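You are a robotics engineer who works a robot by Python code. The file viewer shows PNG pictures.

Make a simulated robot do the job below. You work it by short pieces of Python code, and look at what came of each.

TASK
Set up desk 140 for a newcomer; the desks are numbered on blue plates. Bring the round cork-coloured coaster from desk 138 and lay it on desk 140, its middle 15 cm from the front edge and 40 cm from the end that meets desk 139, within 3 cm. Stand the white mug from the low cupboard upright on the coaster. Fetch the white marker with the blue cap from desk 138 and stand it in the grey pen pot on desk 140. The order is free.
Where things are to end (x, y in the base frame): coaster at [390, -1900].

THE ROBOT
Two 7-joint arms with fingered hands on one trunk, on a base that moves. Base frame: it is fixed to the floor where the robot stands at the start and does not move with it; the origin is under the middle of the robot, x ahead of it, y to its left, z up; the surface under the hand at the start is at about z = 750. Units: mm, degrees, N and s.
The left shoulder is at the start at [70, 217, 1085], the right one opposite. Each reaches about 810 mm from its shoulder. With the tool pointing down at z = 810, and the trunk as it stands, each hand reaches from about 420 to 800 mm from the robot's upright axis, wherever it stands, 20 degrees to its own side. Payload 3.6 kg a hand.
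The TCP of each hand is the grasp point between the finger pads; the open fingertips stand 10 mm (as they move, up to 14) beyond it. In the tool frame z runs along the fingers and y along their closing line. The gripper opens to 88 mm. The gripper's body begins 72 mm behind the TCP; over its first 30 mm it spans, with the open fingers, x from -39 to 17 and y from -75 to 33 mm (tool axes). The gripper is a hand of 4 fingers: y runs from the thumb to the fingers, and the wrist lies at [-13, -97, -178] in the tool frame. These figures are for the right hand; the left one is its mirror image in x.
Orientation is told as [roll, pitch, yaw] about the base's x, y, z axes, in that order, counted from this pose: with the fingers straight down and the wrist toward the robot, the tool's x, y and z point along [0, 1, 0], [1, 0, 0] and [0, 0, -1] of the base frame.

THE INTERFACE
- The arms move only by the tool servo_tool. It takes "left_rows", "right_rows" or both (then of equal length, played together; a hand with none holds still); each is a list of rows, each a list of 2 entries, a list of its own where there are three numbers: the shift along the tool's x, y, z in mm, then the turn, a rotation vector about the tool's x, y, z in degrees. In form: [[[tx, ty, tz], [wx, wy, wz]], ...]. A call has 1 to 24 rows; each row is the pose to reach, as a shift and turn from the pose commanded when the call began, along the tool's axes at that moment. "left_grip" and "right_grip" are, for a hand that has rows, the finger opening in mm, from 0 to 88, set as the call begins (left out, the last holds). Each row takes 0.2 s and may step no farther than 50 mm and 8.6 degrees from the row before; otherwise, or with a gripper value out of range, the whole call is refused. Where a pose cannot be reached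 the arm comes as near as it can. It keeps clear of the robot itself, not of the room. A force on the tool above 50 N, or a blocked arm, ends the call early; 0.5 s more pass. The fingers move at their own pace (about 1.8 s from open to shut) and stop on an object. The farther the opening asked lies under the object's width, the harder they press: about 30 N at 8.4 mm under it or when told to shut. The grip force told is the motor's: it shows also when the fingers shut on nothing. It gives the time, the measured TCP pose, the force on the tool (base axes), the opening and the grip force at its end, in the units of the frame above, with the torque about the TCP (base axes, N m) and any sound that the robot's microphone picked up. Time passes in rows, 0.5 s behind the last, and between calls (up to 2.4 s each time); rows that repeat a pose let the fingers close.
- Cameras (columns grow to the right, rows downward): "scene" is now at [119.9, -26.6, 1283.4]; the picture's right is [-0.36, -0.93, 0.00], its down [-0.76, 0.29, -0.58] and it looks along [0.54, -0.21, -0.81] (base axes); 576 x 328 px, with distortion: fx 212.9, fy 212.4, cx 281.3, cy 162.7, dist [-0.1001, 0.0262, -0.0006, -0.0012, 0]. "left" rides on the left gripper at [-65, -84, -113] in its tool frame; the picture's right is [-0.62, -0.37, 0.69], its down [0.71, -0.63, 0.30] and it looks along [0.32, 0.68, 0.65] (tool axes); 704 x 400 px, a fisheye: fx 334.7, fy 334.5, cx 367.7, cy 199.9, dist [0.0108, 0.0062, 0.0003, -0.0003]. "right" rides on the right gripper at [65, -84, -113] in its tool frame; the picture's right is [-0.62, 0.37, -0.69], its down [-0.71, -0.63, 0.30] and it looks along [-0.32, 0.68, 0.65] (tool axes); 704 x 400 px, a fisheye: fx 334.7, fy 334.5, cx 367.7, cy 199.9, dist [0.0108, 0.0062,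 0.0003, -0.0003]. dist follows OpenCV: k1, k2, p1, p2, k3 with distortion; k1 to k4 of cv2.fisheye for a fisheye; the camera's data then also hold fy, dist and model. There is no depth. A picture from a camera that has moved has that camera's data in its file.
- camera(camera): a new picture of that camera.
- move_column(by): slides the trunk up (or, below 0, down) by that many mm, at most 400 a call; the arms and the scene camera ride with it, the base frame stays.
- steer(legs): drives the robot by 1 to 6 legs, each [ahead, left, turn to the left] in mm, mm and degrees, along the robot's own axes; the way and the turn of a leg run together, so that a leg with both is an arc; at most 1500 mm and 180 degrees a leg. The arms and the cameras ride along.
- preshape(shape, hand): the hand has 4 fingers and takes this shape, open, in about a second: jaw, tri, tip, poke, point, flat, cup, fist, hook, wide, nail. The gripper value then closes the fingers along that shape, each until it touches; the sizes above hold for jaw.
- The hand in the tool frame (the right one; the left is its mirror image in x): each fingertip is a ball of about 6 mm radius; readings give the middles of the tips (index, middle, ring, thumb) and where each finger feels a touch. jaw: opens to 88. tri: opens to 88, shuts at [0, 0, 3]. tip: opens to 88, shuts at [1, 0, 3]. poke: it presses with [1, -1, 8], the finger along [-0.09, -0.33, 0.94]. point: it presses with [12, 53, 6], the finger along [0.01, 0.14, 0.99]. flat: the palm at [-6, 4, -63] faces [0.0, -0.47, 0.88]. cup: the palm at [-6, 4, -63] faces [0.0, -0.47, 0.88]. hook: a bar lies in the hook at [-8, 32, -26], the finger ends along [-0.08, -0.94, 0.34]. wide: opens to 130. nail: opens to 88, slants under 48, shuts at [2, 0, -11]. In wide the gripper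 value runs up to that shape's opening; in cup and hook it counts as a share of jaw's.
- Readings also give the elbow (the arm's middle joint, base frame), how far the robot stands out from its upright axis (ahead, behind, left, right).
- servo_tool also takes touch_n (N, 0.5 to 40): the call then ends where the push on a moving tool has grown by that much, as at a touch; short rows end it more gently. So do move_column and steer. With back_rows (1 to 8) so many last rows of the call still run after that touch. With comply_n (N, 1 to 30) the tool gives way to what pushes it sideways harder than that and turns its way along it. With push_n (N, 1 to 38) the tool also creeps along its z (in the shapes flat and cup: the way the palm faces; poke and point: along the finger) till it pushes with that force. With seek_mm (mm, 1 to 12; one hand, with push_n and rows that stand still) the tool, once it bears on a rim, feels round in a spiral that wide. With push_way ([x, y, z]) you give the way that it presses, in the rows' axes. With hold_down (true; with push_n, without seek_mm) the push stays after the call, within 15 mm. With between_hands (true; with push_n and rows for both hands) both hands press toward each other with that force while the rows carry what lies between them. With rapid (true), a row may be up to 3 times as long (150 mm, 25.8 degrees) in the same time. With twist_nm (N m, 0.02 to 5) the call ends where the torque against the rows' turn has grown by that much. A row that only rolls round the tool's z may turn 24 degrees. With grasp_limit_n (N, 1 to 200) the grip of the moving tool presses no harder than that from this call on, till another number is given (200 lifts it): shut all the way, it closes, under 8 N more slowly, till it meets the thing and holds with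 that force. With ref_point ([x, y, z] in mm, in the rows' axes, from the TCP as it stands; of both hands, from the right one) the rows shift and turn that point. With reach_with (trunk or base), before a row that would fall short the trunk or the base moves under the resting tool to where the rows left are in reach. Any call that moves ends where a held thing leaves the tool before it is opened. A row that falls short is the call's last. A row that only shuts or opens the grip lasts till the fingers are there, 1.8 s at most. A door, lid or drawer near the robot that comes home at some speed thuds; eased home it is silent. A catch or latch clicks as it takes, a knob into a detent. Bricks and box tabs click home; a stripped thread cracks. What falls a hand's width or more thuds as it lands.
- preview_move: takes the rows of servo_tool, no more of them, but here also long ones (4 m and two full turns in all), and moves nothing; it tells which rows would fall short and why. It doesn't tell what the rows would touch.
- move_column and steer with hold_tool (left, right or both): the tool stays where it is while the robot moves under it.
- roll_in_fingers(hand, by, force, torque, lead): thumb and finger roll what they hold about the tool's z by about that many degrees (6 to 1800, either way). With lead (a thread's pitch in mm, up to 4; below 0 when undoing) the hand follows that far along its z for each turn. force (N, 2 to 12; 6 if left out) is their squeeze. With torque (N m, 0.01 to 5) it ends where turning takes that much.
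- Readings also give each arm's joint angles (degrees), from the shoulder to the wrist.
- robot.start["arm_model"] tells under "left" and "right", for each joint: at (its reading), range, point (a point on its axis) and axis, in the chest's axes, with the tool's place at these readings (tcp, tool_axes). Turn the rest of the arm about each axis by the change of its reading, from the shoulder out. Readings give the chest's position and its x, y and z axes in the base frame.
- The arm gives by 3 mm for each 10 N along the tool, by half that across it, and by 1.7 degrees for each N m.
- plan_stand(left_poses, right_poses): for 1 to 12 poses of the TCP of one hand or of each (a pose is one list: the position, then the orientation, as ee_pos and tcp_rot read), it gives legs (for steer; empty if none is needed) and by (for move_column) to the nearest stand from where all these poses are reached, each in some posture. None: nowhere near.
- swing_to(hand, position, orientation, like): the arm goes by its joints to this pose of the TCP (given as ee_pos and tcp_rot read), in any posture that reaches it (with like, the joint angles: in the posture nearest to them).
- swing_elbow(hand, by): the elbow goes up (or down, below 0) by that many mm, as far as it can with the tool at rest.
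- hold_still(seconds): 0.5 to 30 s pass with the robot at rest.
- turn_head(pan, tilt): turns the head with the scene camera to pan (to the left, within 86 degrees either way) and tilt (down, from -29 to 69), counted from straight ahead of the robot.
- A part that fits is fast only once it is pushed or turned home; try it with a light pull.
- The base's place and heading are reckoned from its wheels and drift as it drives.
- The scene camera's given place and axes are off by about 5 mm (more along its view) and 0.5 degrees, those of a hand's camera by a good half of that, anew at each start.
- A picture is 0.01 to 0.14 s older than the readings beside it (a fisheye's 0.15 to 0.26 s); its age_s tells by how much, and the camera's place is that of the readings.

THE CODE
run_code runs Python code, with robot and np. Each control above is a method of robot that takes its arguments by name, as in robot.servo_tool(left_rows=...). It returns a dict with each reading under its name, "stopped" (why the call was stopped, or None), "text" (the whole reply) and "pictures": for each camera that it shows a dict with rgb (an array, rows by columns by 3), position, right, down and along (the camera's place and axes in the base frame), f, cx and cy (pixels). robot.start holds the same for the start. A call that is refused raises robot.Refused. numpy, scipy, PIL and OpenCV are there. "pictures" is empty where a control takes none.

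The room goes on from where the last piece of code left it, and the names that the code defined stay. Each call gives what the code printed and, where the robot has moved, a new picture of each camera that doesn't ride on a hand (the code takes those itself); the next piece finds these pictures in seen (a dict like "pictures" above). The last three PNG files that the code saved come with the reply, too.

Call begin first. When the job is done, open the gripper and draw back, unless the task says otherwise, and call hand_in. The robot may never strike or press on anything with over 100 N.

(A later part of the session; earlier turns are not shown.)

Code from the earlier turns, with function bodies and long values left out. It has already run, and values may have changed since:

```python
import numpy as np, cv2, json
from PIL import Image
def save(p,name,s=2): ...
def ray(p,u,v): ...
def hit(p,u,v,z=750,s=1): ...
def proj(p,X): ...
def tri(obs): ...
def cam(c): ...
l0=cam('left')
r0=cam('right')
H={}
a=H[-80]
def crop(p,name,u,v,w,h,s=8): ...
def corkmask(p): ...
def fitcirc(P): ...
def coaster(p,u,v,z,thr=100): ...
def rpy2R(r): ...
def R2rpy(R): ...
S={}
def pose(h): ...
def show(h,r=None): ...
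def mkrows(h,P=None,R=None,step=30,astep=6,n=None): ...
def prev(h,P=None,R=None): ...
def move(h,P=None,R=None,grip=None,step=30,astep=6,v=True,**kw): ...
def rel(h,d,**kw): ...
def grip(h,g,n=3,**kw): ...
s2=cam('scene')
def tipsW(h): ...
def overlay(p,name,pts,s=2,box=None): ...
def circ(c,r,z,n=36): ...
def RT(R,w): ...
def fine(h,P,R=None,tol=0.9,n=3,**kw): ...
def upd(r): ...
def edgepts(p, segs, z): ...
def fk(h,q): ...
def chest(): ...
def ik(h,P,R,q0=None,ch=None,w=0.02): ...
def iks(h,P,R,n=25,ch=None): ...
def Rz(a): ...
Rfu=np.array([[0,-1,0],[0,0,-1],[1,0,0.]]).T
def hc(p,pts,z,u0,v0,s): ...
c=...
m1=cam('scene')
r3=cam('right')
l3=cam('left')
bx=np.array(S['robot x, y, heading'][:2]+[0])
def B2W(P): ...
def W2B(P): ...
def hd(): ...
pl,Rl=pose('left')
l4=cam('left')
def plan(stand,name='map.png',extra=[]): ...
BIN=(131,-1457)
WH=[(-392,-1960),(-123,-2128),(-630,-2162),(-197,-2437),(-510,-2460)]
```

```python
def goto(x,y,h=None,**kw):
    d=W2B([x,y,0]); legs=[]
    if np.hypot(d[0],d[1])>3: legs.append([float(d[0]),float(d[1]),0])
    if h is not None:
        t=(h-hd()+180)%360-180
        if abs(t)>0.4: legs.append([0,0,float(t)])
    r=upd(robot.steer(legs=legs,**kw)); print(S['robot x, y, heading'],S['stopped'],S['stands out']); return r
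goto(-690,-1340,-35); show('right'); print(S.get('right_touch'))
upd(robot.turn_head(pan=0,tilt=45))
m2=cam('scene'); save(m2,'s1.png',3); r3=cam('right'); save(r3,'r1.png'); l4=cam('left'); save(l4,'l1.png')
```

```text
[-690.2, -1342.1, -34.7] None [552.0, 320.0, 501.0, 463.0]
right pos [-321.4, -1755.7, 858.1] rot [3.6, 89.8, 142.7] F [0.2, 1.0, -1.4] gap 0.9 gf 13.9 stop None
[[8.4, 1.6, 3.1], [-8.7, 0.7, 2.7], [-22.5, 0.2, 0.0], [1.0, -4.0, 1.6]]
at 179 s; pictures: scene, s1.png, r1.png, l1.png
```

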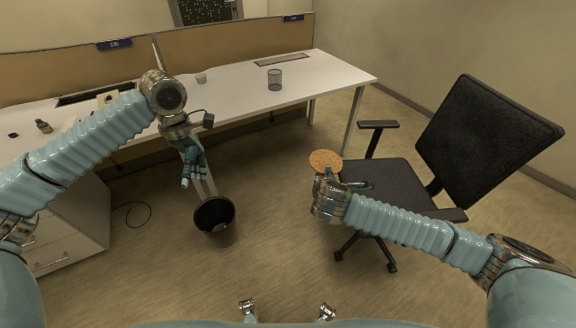

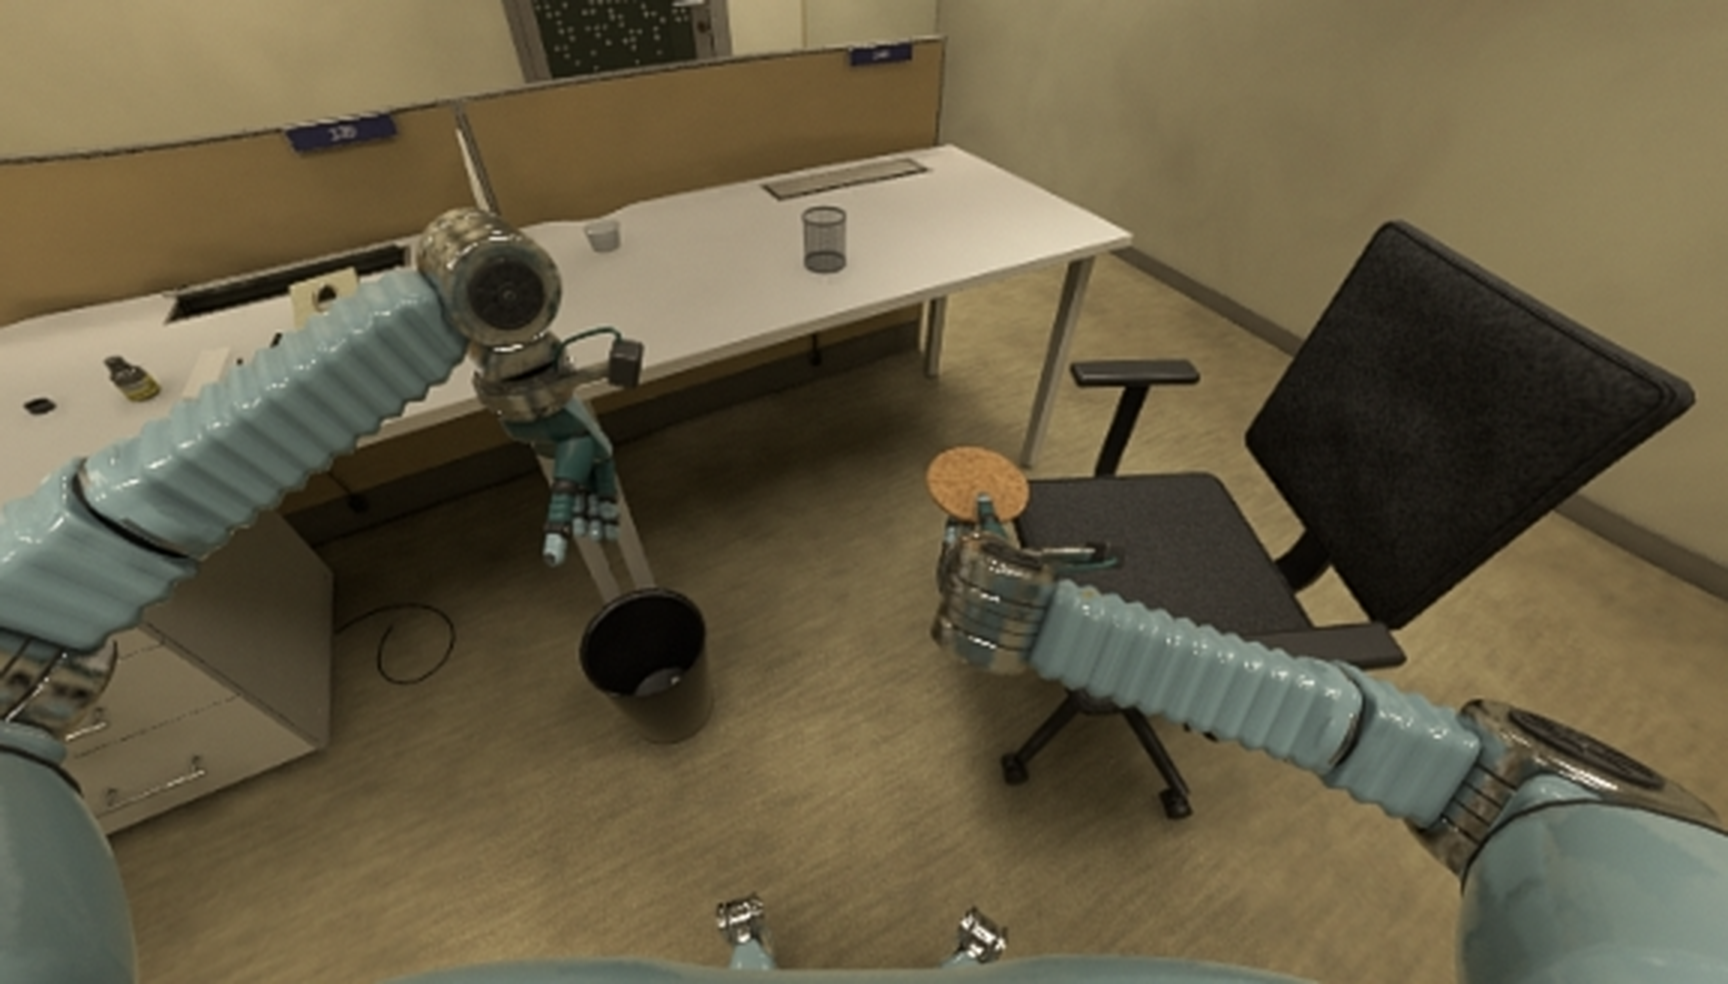

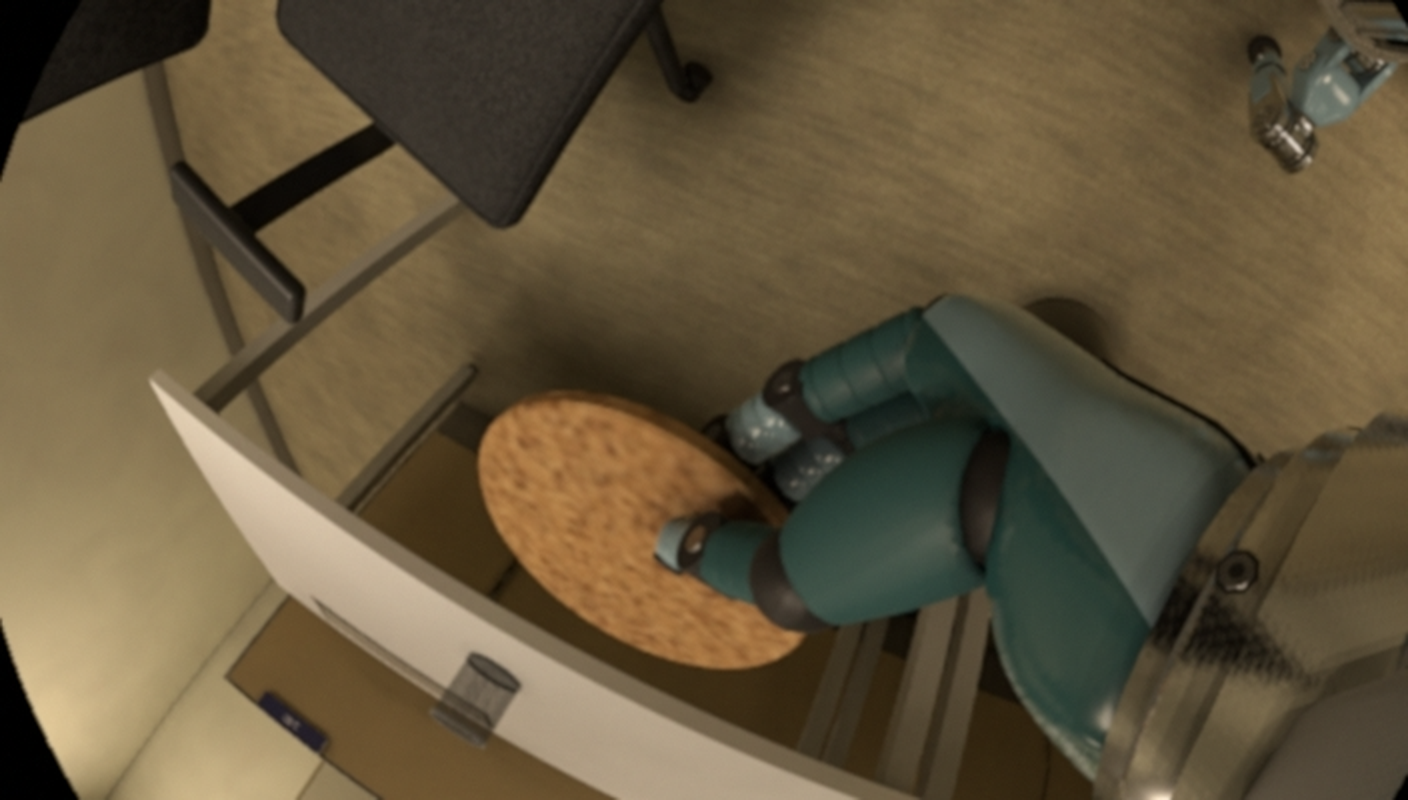

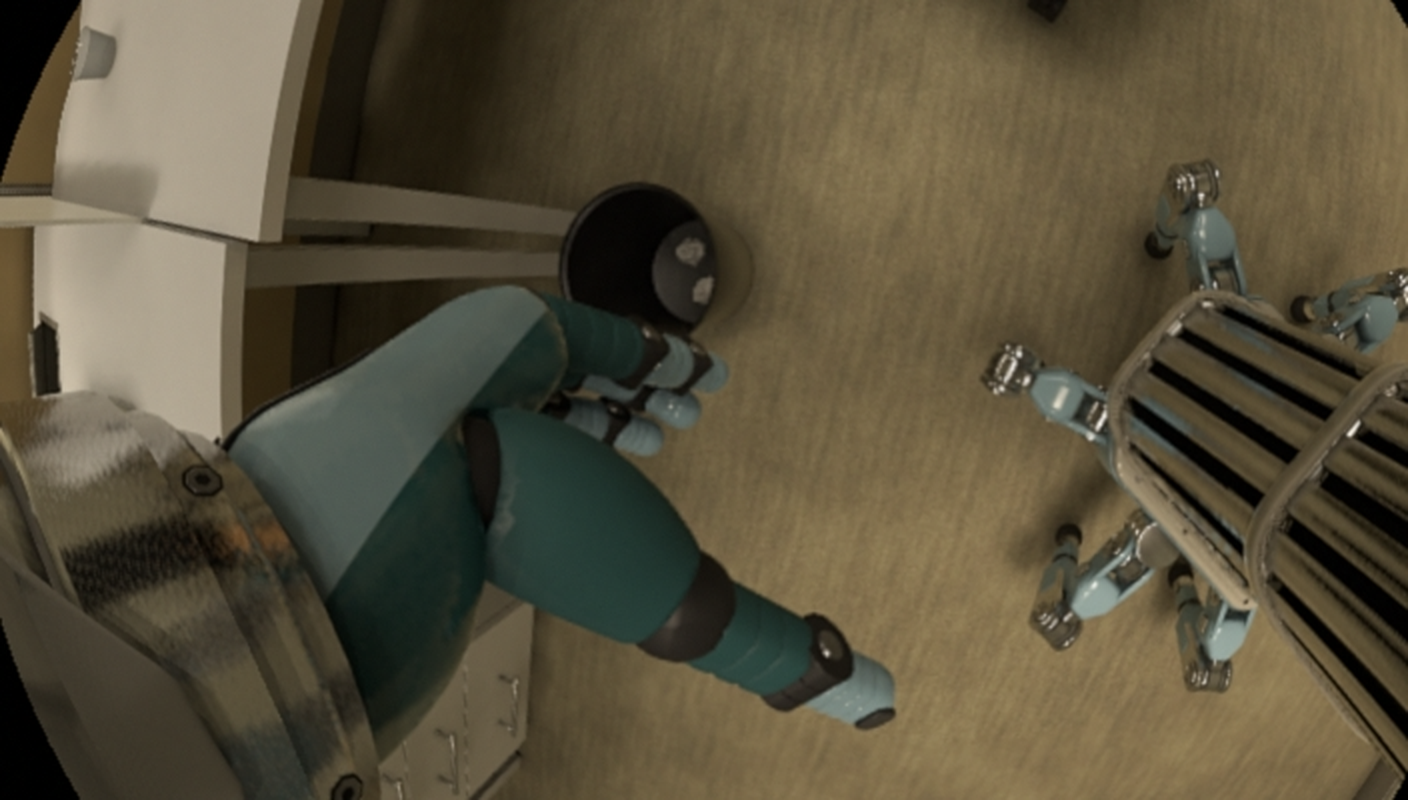

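```python
c1=fitcirc(np.array([hit(l4,u,v,300,2) for u,v in [(559,265),(640,182),(718,262),(585,205),(698,212),(700,322)]])); c2=fitcirc(np.array([hit(m2,u,v,300,3) for u,v in [(580,655),(650,587),(706,628),(640,697),(605,607),(690,668)]]))
print('bin',c1,c2,W2B(np.r_[c1[0],0]),W2B(np.r_[c2[0],0]))
for nm,X in [('wA',hit(m2,1015,769,28,3)),('wA',hit(l4,1046,5,28,2)),('wB',hit(r3,692,82,28,2)),('wE',hit(m2,1176,803,28,3)),('seatfar',hit(r3,510,220,460,2)),('corner',hit(l4,258,240,750,2)),('farcorner',hit(m2,1131,236,750,3)),('pot',hit(m2,825,261,750,3))]:
    print(nm,X,W2B(X))
print(tri([(m2,825,261,3),(r3,494,673,2)]),tri([(m2,824,213,3),(r3,458,727,2)]),tri([(m2,1131,236,3),(r3,150,379,2)]))
```

```text
bin (array([  123.8, -1462.4]), np.float64(111.77407883394545)) (array([  133.4, -1468.6]), np.float64(113.92468755894548)) [737.7 364.5   0. ] [749.2 364.8   0. ]
wA [ -378.5 -1970.8    28. ] [ 614.1 -339.4   28. ]
wA [ -385.6 -1954.3    28. ] [ 598.9 -329.9   28. ]
wB [ -118.1 -2124.     28. ] [ 915.4 -317.1   28. ]
wE [ -617.6 -2178.8    28. ] [ 536.  -646.5   28. ]
seatfar [  -88.3 -2132.9   460. ] [ 945.1 -307.5  460. ]
corner [  255.6 -1483.5   750. ] [858.1 422.2 750. ]
farcorner [  152.8 -2674.5   750. ] [1451.6 -615.5  750. ]
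pot [  406.2 -2056.1   750. ] [1307.9   37.2  750. ]
(array([  414.9, -2057. ,   742. ]), [np.float64(5.6), np.float64(5.6)]) (array([  426.4, -2063.7,   831.5]), [np.float64(6.3), np.float64(6.3)]) (array([  187.2, -2732.7,   724.5]), [np.float64(0.4), np.float64(0.4)])
at 179 s; pictures: none, as the robot has not moved
```

```python
t0=S['time']; r=upd(robot.steer(legs=[[290,0,0]])); print(S['robot x, y, heading'],S['stopped'],S['time']-t0)
t0=S['time']; r=upd(robot.steer(legs=[[0,0,40]])); print(S['robot x, y, heading'],S['stopped'],S['time']-t0)
upd(robot.turn_head(pan=-30,tilt=45))
show('right')
m2=cam('scene'); save(m2,'s1.png',3); r3=cam('right'); save(r3,'r1.png'); l4=cam('left'); save(l4,'l1.png')
```

```text
[-455.5, -1506.0, -34.7] None 4.900000000000006
[-453.1, -1503.6, 5.7] None 5.099999999999994
right pos [96.0, -1581.8, 858.1] rot [20.7, 90.0, -159.7] F [-1.1, -0.2, -0.1] gap 0.9 gf 14.2 stop None
at 190 s; pictures: scene, s1.png, r1.png, l1.png
```

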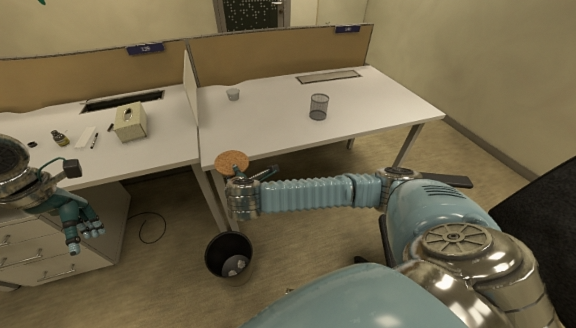

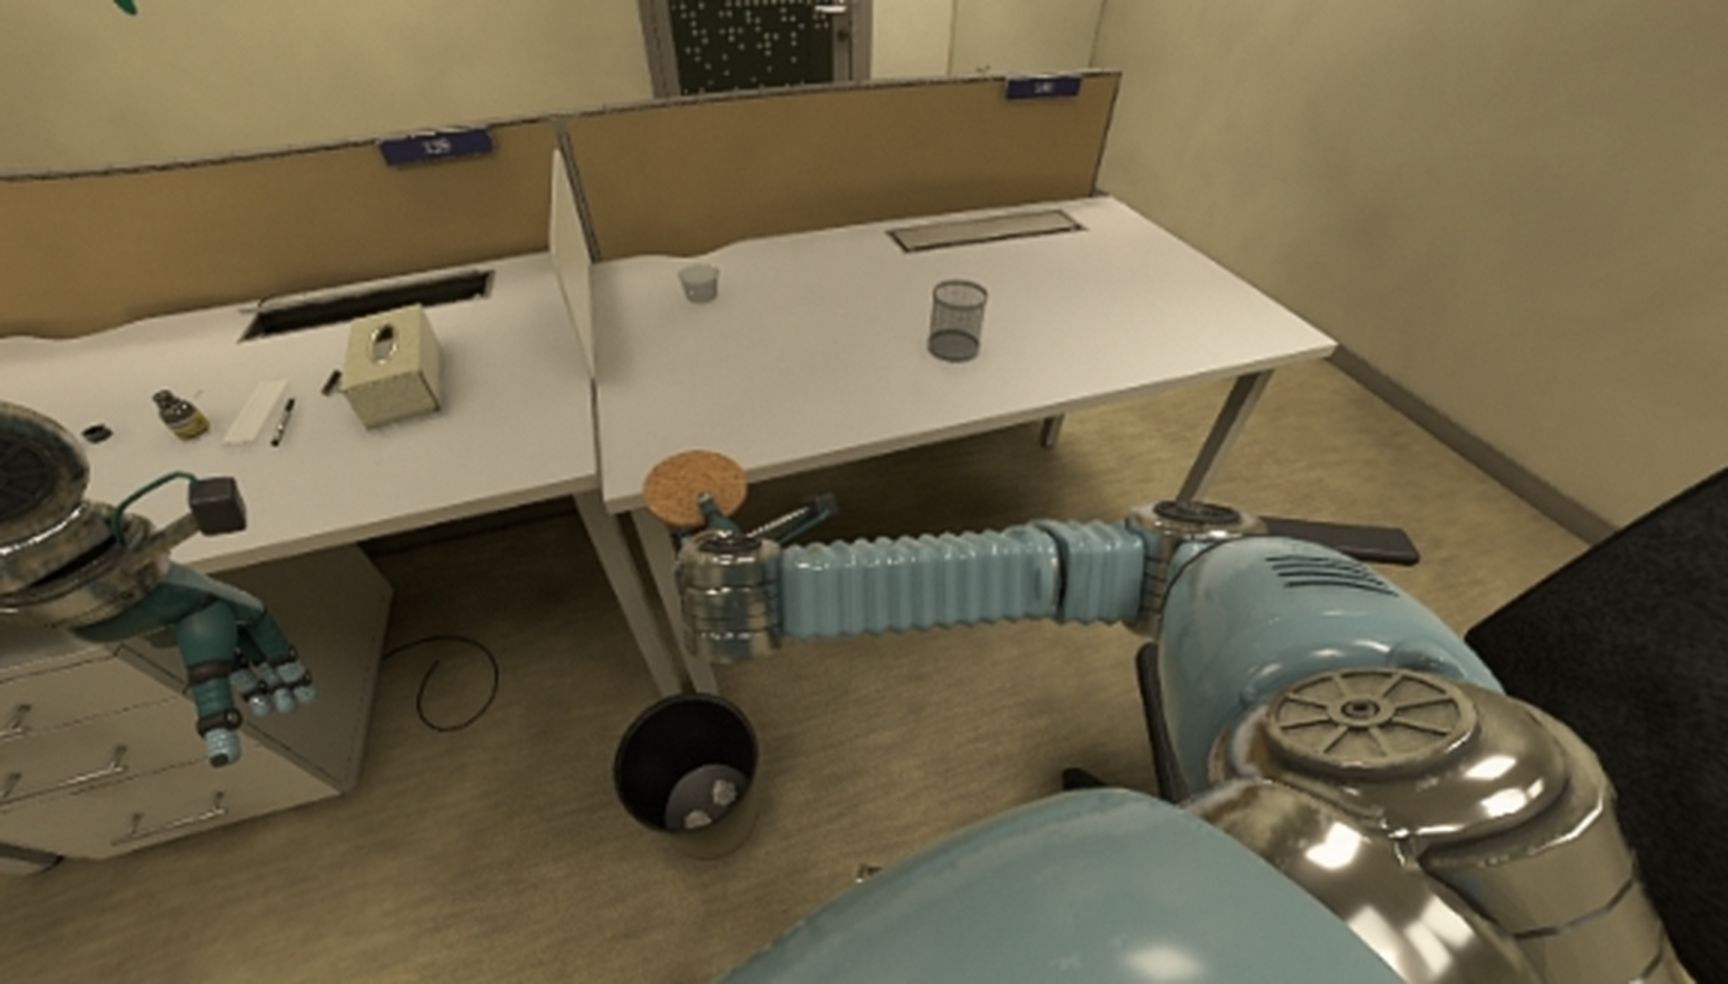

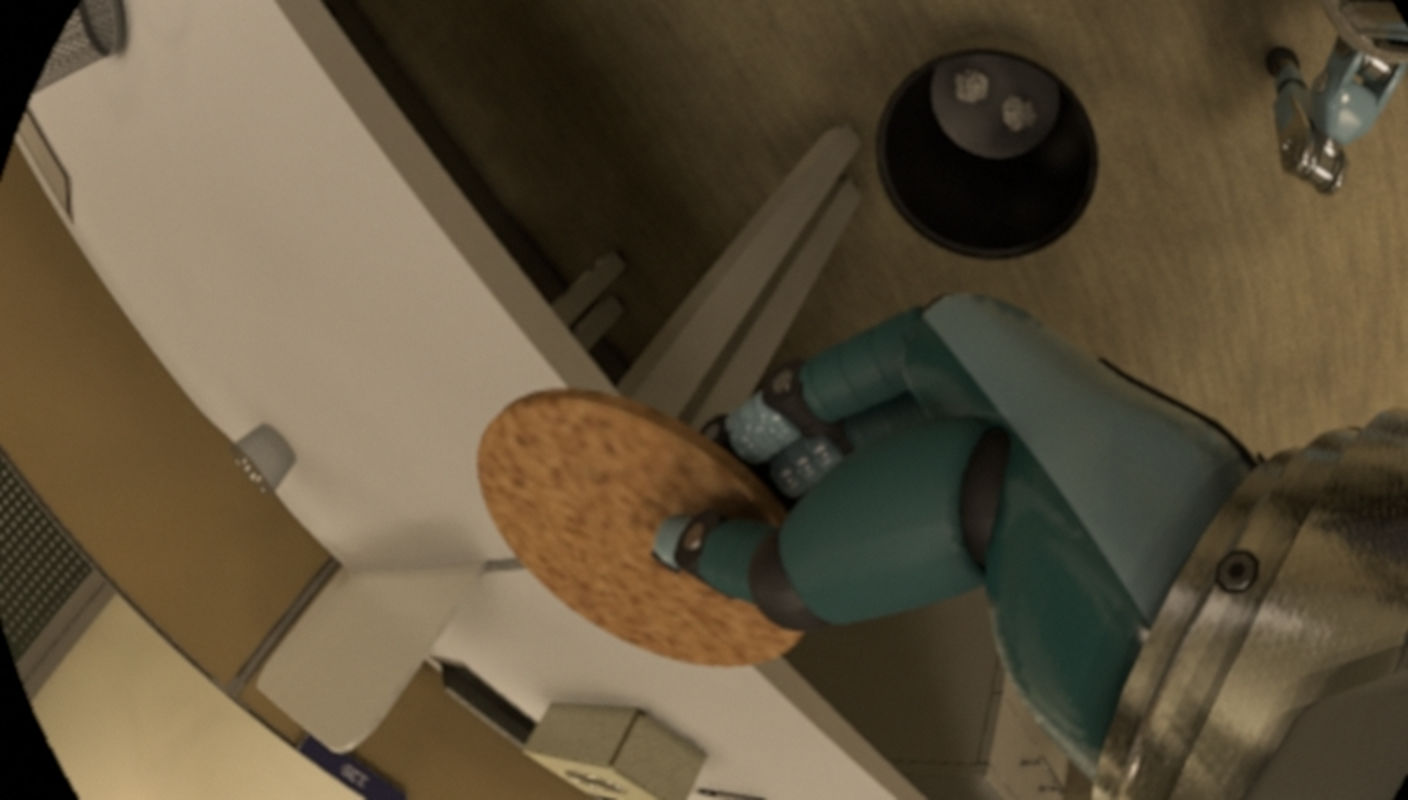

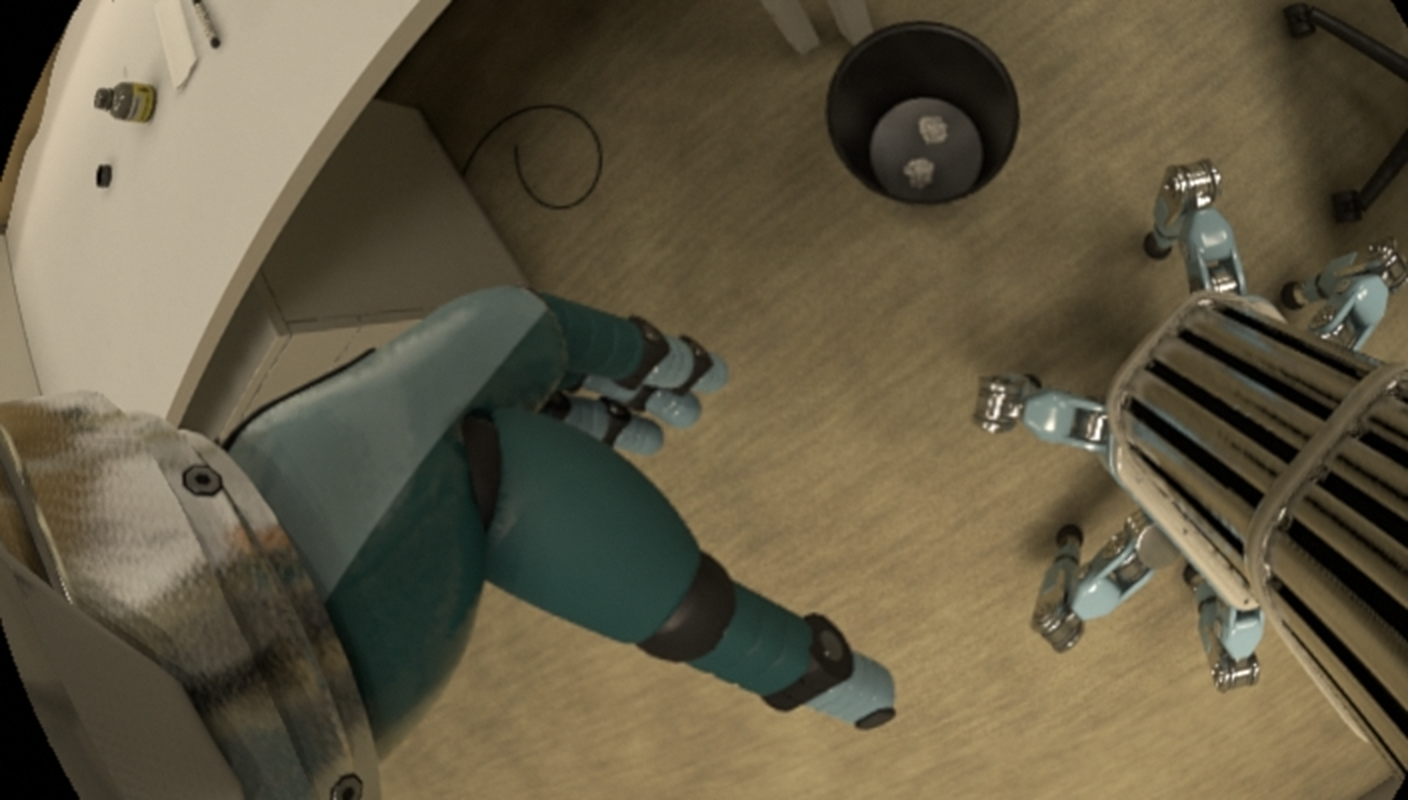

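```python
c1=fitcirc(np.array([hit(l4,u,v,300,2) for u,v in [(827,112),(920,22),(1019,115),(922,204),(855,48),(990,180)]])); print(c1,W2B(np.r_[c1[0],0]))
for nm,X in [('wA',hit(l4,1347,206,28,2)),('wB',hit(l4,1299,20,28,2)),('corner',hit(m2,604,500,750,3)),('far',hit(m2,1336,345,750,3))]: print(nm,X,W2B(X))
t0=S['time']; r=upd(robot.steer(legs=[[110,-35,0]])); print(S['robot x, y, heading'],S['stopped'],S['time']-t0)
l4=cam('left'); save(l4,'l0.png')
move('left',B2W([560,200,1000]),Rz(hd())@rpy2R([0,0,-20]),step=20,astep=4)
m2=cam('scene'); save(m2,'s1.png',3); l4=cam('left'); save(l4,'l1.png')
```

```text
(array([  132.3, -1453.4]), np.float64(109.96832185067176)) [587.5  -8.2   0. ]
wA [ -384.3 -1956.4    28. ] [  23.5 -457.4   28. ]
wB [ -114.2 -2116.6    28. ] [ 276.4 -643.7   28. ]
corner [  276.4 -1487.    750. ] [727.5 -56.  750. ]
far [  148.8 -2667.6   750. ] [  483.4 -1218.    750. ]
[-339.1, -1531.4, 5.8] None 2.6999999999999886
left pos [199.2, -1276.7, 998.3] rot [0.0, 0.1, -14.2] F [0.1, -0.5, 0.3] gap 87.6 gf 0.1 stop None
at 196 s; pictures: scene, l0.png, s1.png, l1.png
```

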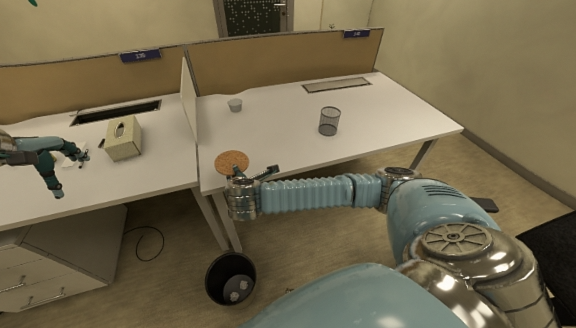

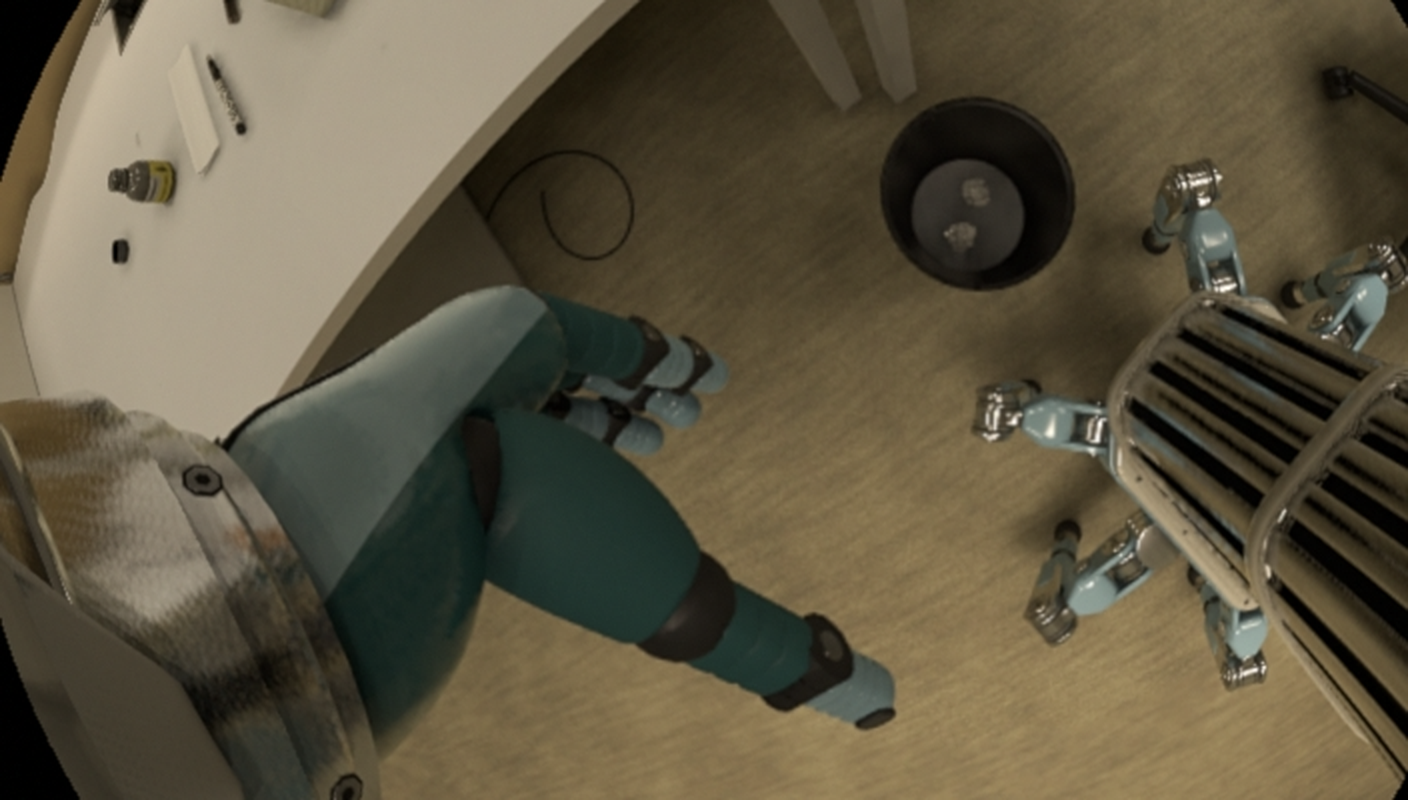

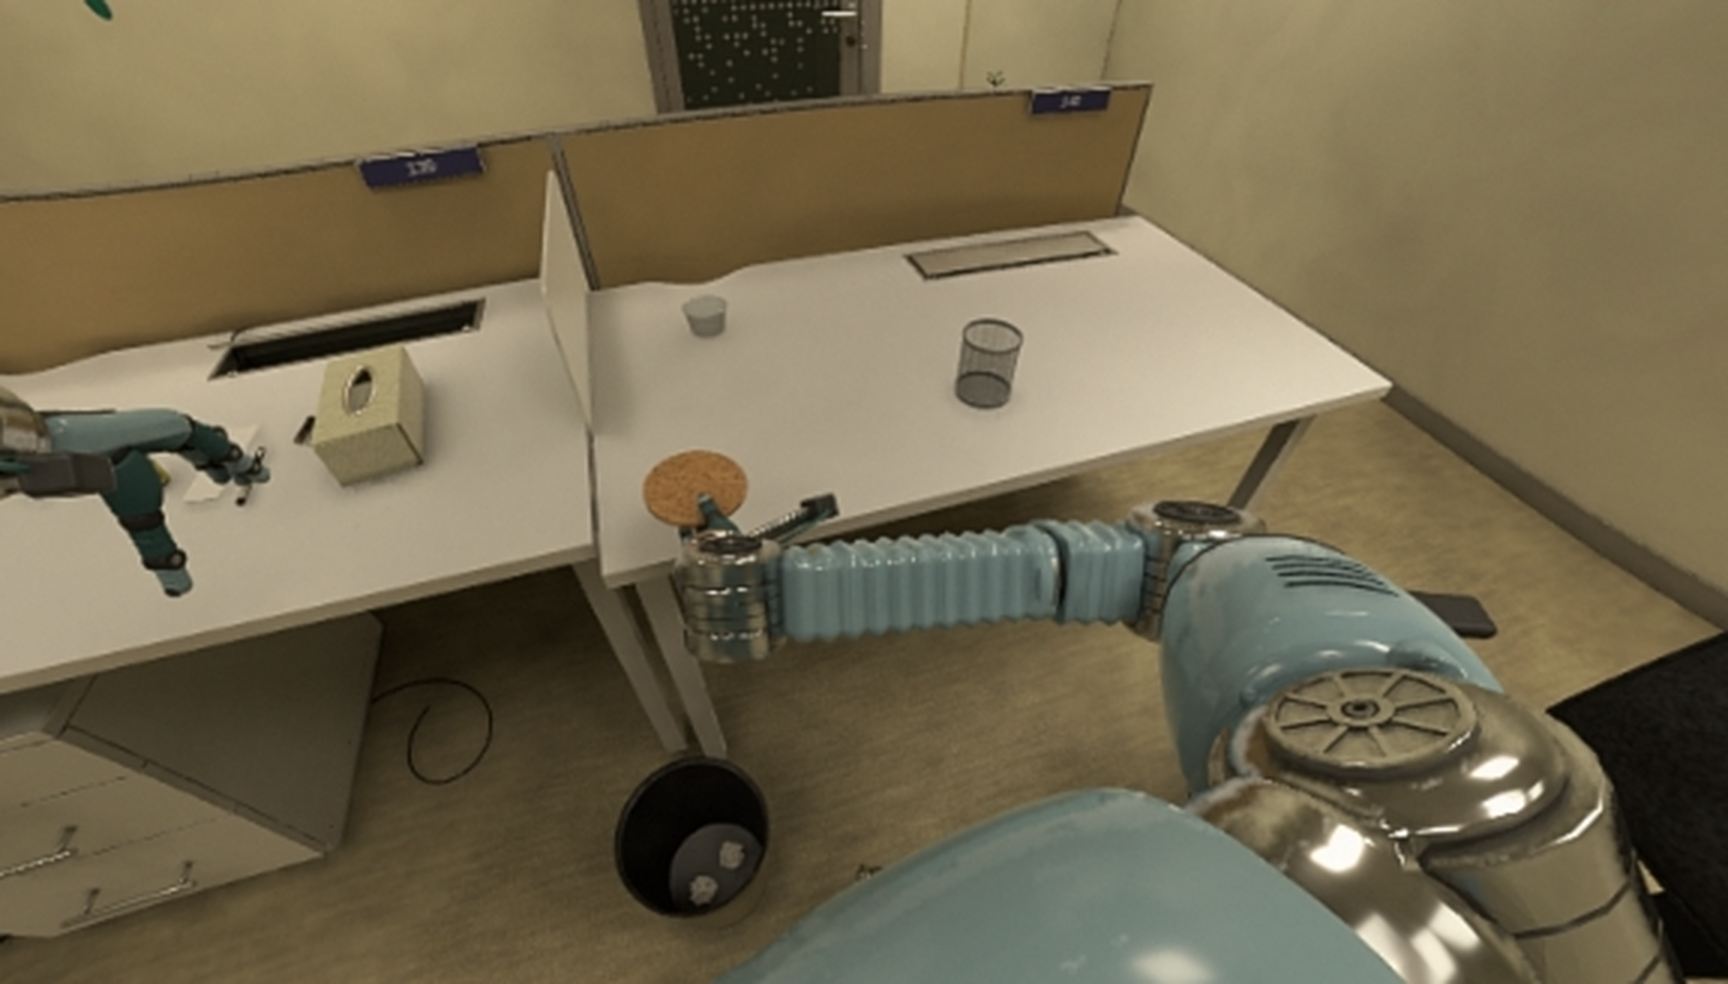

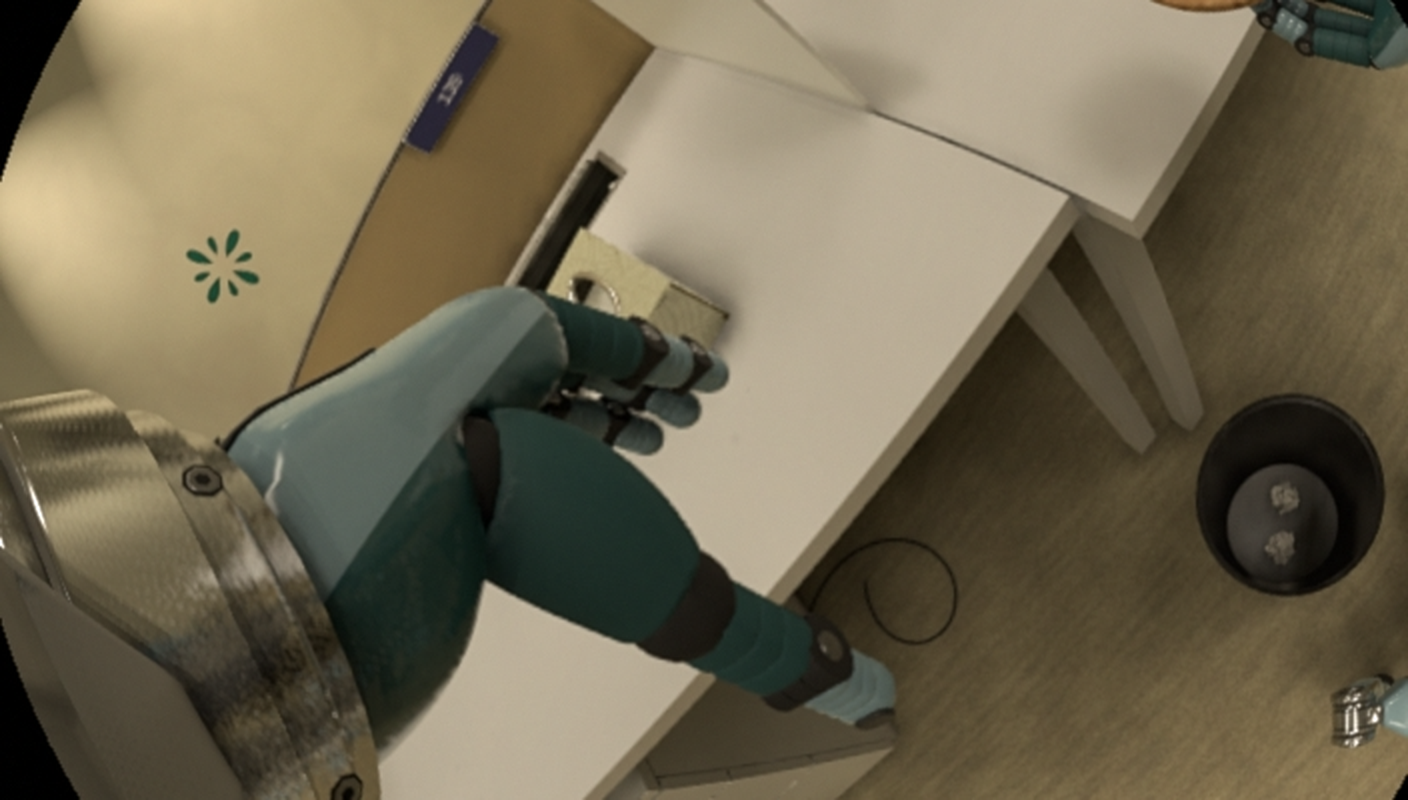

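```python
print(tri([(m2,605,574,3),(l4,1134,221,2)]),hit(m2,605,574,750,3),hit(l4,1134,221,750,2))
print(tri([(m2,591,545,3),(l4,1068,194,2)]),hit(m2,1391,386,750,3),hit(m2,900,497,750,3),hit(l4,866,108,750,2))
Rp=Rz(-6)@Rfu
prev('right',[170,-1870,850],Rp); prev('right',[225,-1880,752],Rp)
move('right',[170,-1870,850],Rp,step=18,astep=3)
move('left',[200,-1480,980],rpy2R([0,0,-50]),step=20,astep=4)
print(S['left_joint angles'],S['left_elbow'])
m2=cam('scene'); save(m2,'s1.png',3); r3=cam('right'); save(r3,'r1.png'); l4=cam('left'); save(l4,'l1.png')
```

```text
(array([  290.9, -1488.4,   734.9]), [np.float64(0.0), np.float64(0.0)]) [  277.4 -1490.3   750. ] [  283.3 -1481.6   750. ]
(array([  332.2, -1483.2,   748.5]), [np.float64(3.9), np.float64(3.9)]) [  150.1 -2664.8   750. ] [  251.9 -1836.3   750. ] [  562.9 -1516.5   750. ]
every row is in reach
right fingertips at the last pose, as now bent (base frame): [[172.0, -1879.0, 846.0], [174.0, -1863.0, 846.0], [172.0, -1849.0, 846.0], [171.0, -1873.0, 859.0]]
every row is in reach
right fingertips at the last pose, as now bent (base frame): [[226.0, -1889.0, 748.0], [229.0, -1873.0, 748.0], [227.0, -1859.0, 748.0], [226.0, -1883.0, 761.0]]
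right pos [170.0, -1869.9, 850.8] rot [54.9, 89.8, -130.9] F [-0.1, 0.3, 0.6] gap 1.2 gf 14.3 stop None
left pos [198.9, -1481.4, 981.6] rot [0.1, -0.1, -50.1] F [-0.6, 0.2, 0.4] gap 87.6 gf 0.1 stop None
[77.1, 29.1, -62.4, 94.5, 76.6, -74.6, 4.5] [-52.0, -1168.8, 1044.1]
at 202 s; pictures: scene, s1.png, r1.png, l1.png
```

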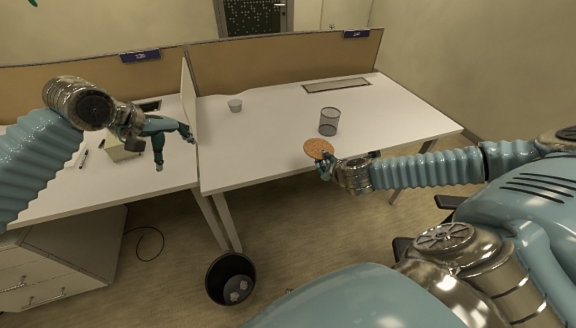

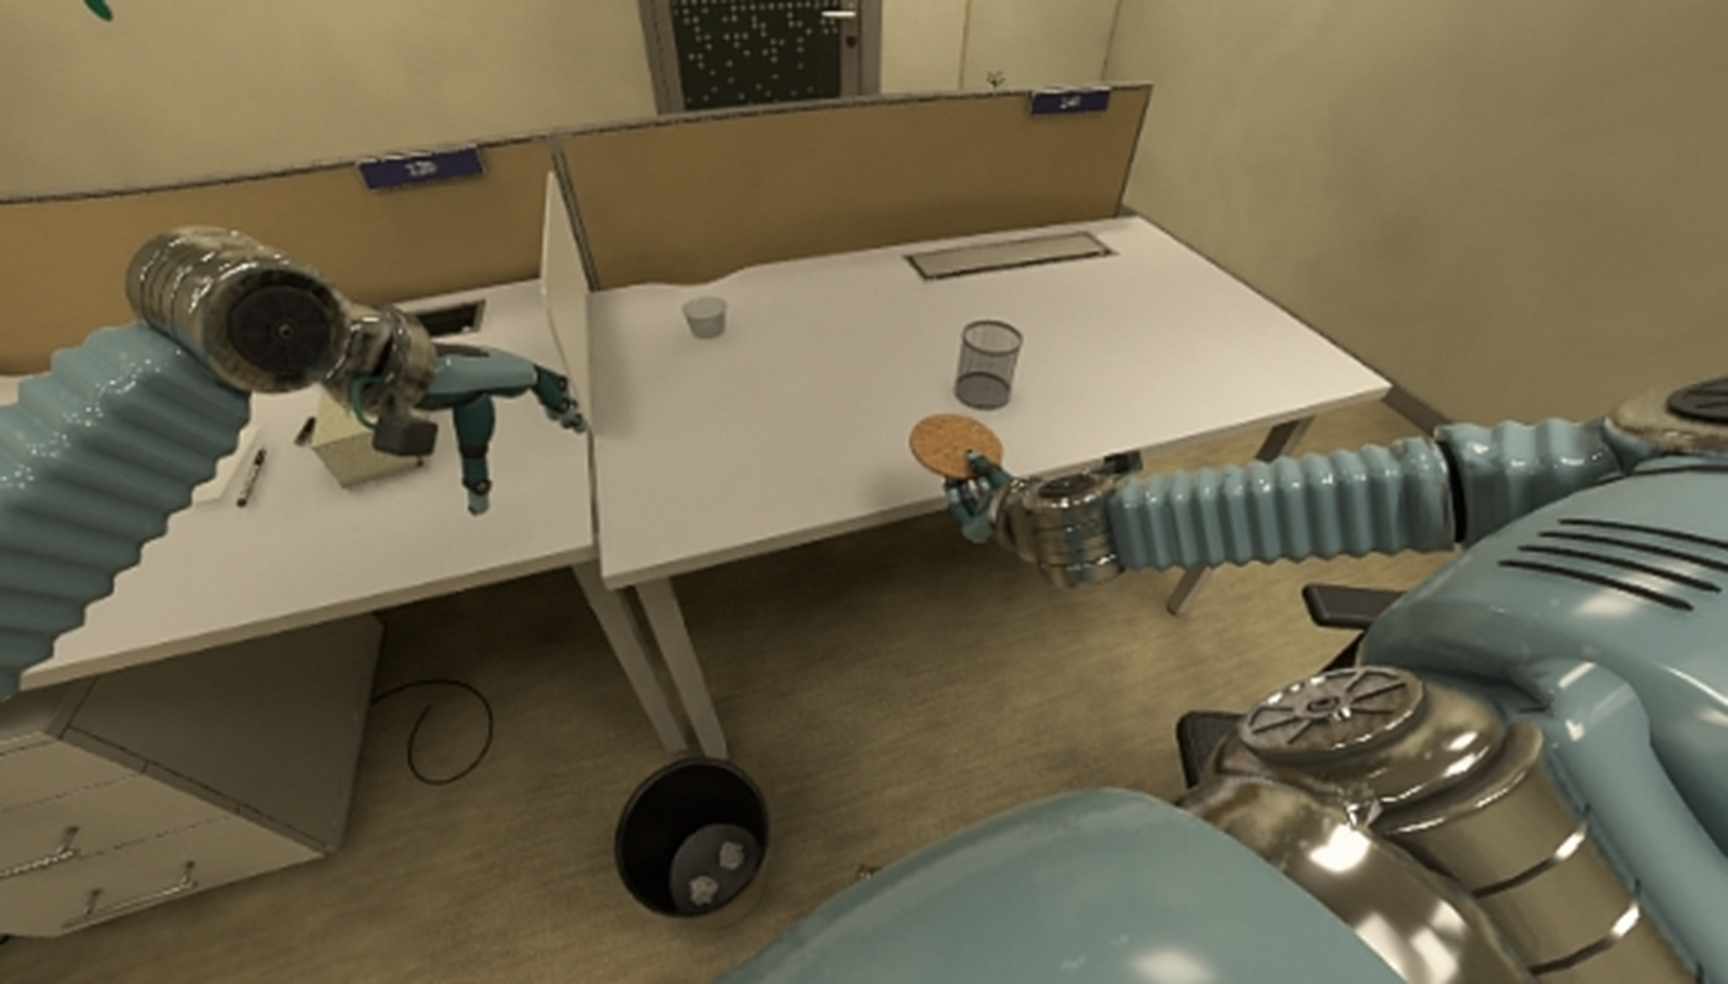

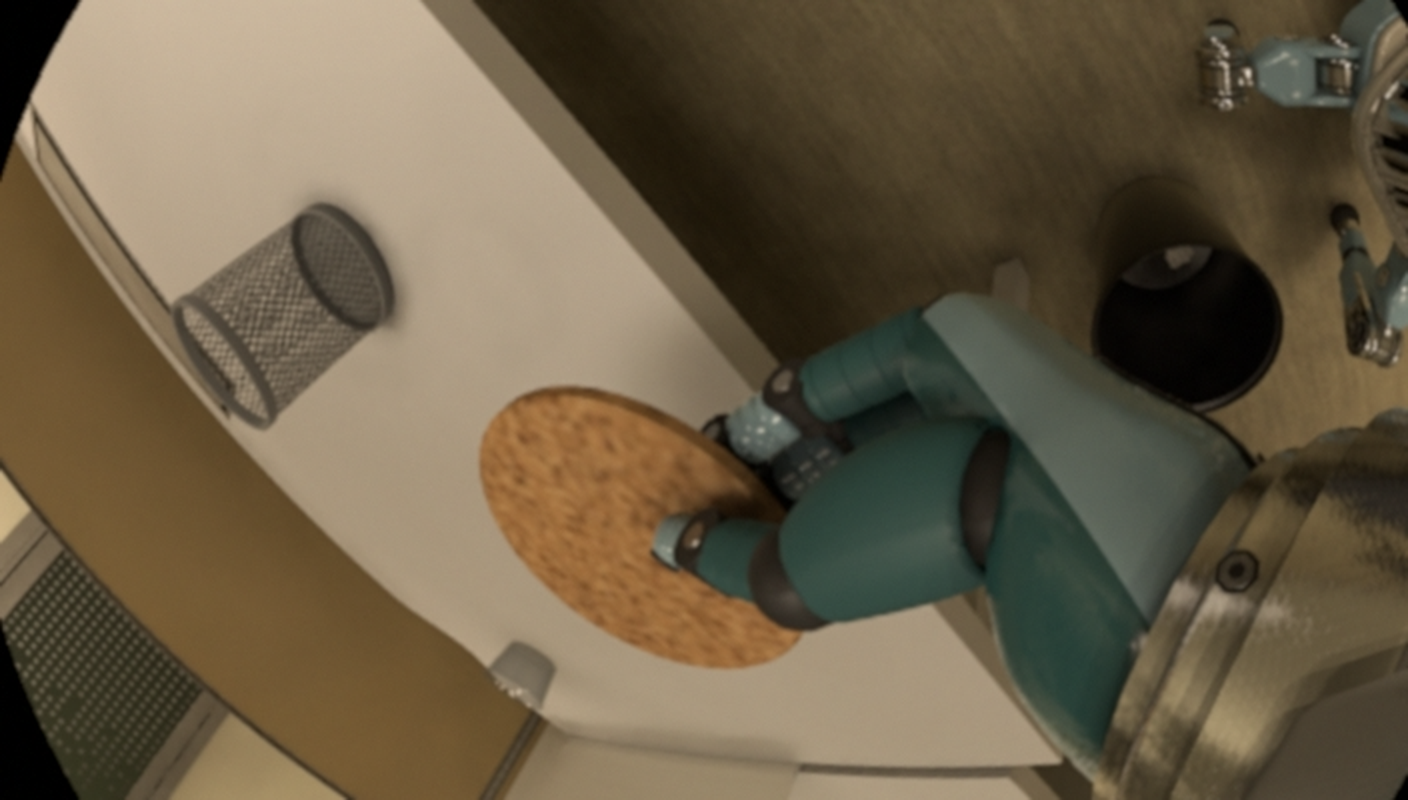

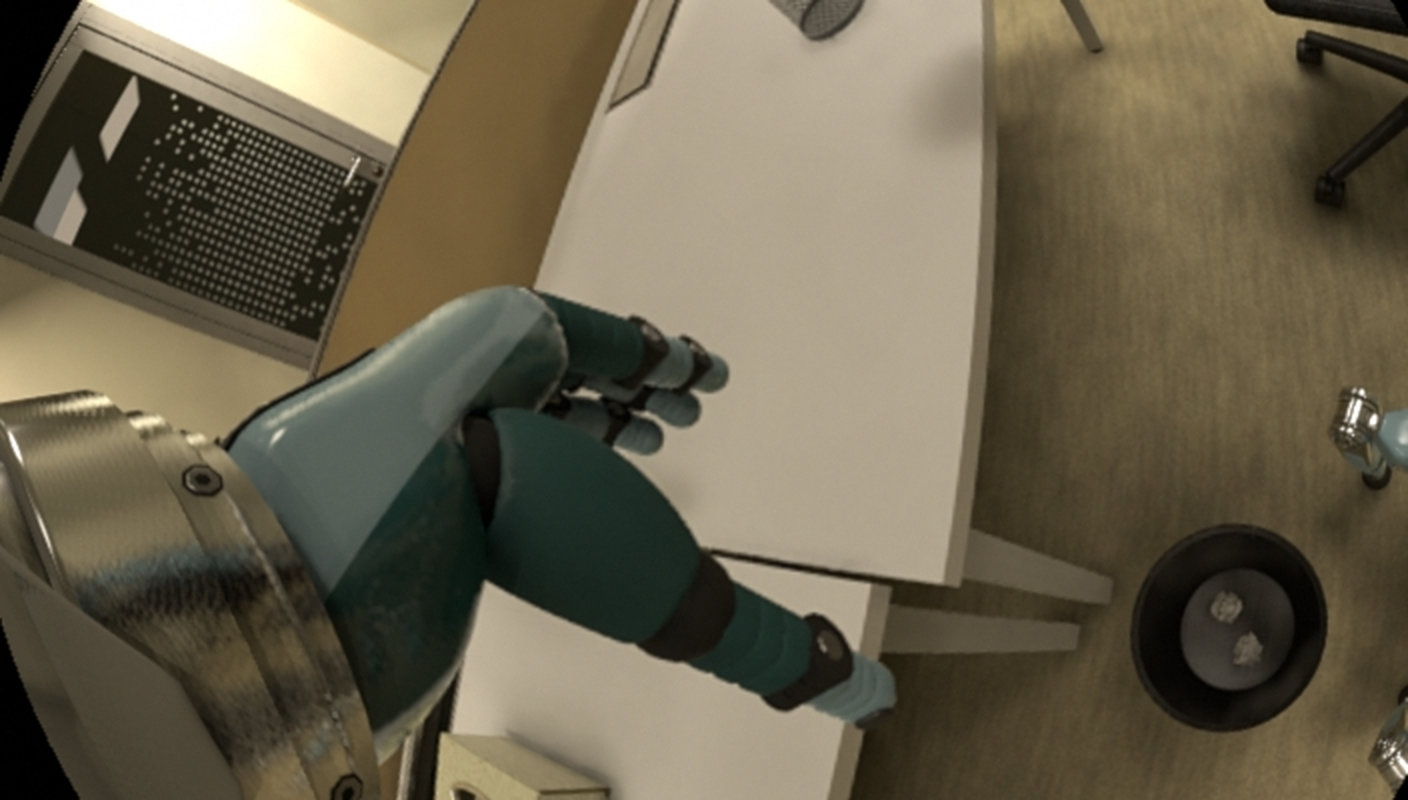

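```python
lA=l4; rA=r3
print(tri([(m2,605,574,3),(lA,943,584,2),(rA,1060,761,2)]))
prev('left',[320,-1580,760],rpy2R([0,0,-35]))
move('left',[320,-1580,800],rpy2R([0,0,-35]),grip=30,step=18,astep=4)
move('left',[320,-1580,730],step=3,touch_n=2.5); print(S['left_fingertips'],S.get('left_touch'),tipsW('left'))
rel('left',[0,0,60],step=10)
```

```text
(array([  278.1, -1487.8,   742.1]), [np.float64(6.5), np.float64(1.8), np.float64(5.2)])
every row is in reach
left fingertips at the last pose, as now bent (base frame): [[358.0, -1610.0, 757.0], [367.0, -1599.0, 756.0], [375.0, -1587.0, 759.0], [280.0, -1549.0, 758.0]]
left pos [320.9, -1577.8, 798.8] rot [0.1, -0.1, -35.1] F [0.4, 0.9, 0.1] gap 29.3 gf 0.1 stop None
left pos [320.1, -1578.9, 762.7] rot [0.1, -0.1, -35.1] F [0.4, -0.6, -0.4] gap 29.3 gf 0.1 stop None
[[-5.1, 20.7, 3.0], [9.3, 20.6, 3.3], [23.2, 20.9, 0.3], [0.1, -22.5, 2.9]] None [[  334.1 -1595.    759.7]
 [  342.3 -1583.1   759.5]
 [  350.5 -1571.9   762.5]
 [  301.8 -1565.9   759.8]]
left pos [318.0, -1577.9, 824.2] rot [0.1, -0.1, -35.1] F [-0.3, 1.2, -0.2] gap 29.3 gf 0.1 stop None
at 210 s; pictures: scene
```

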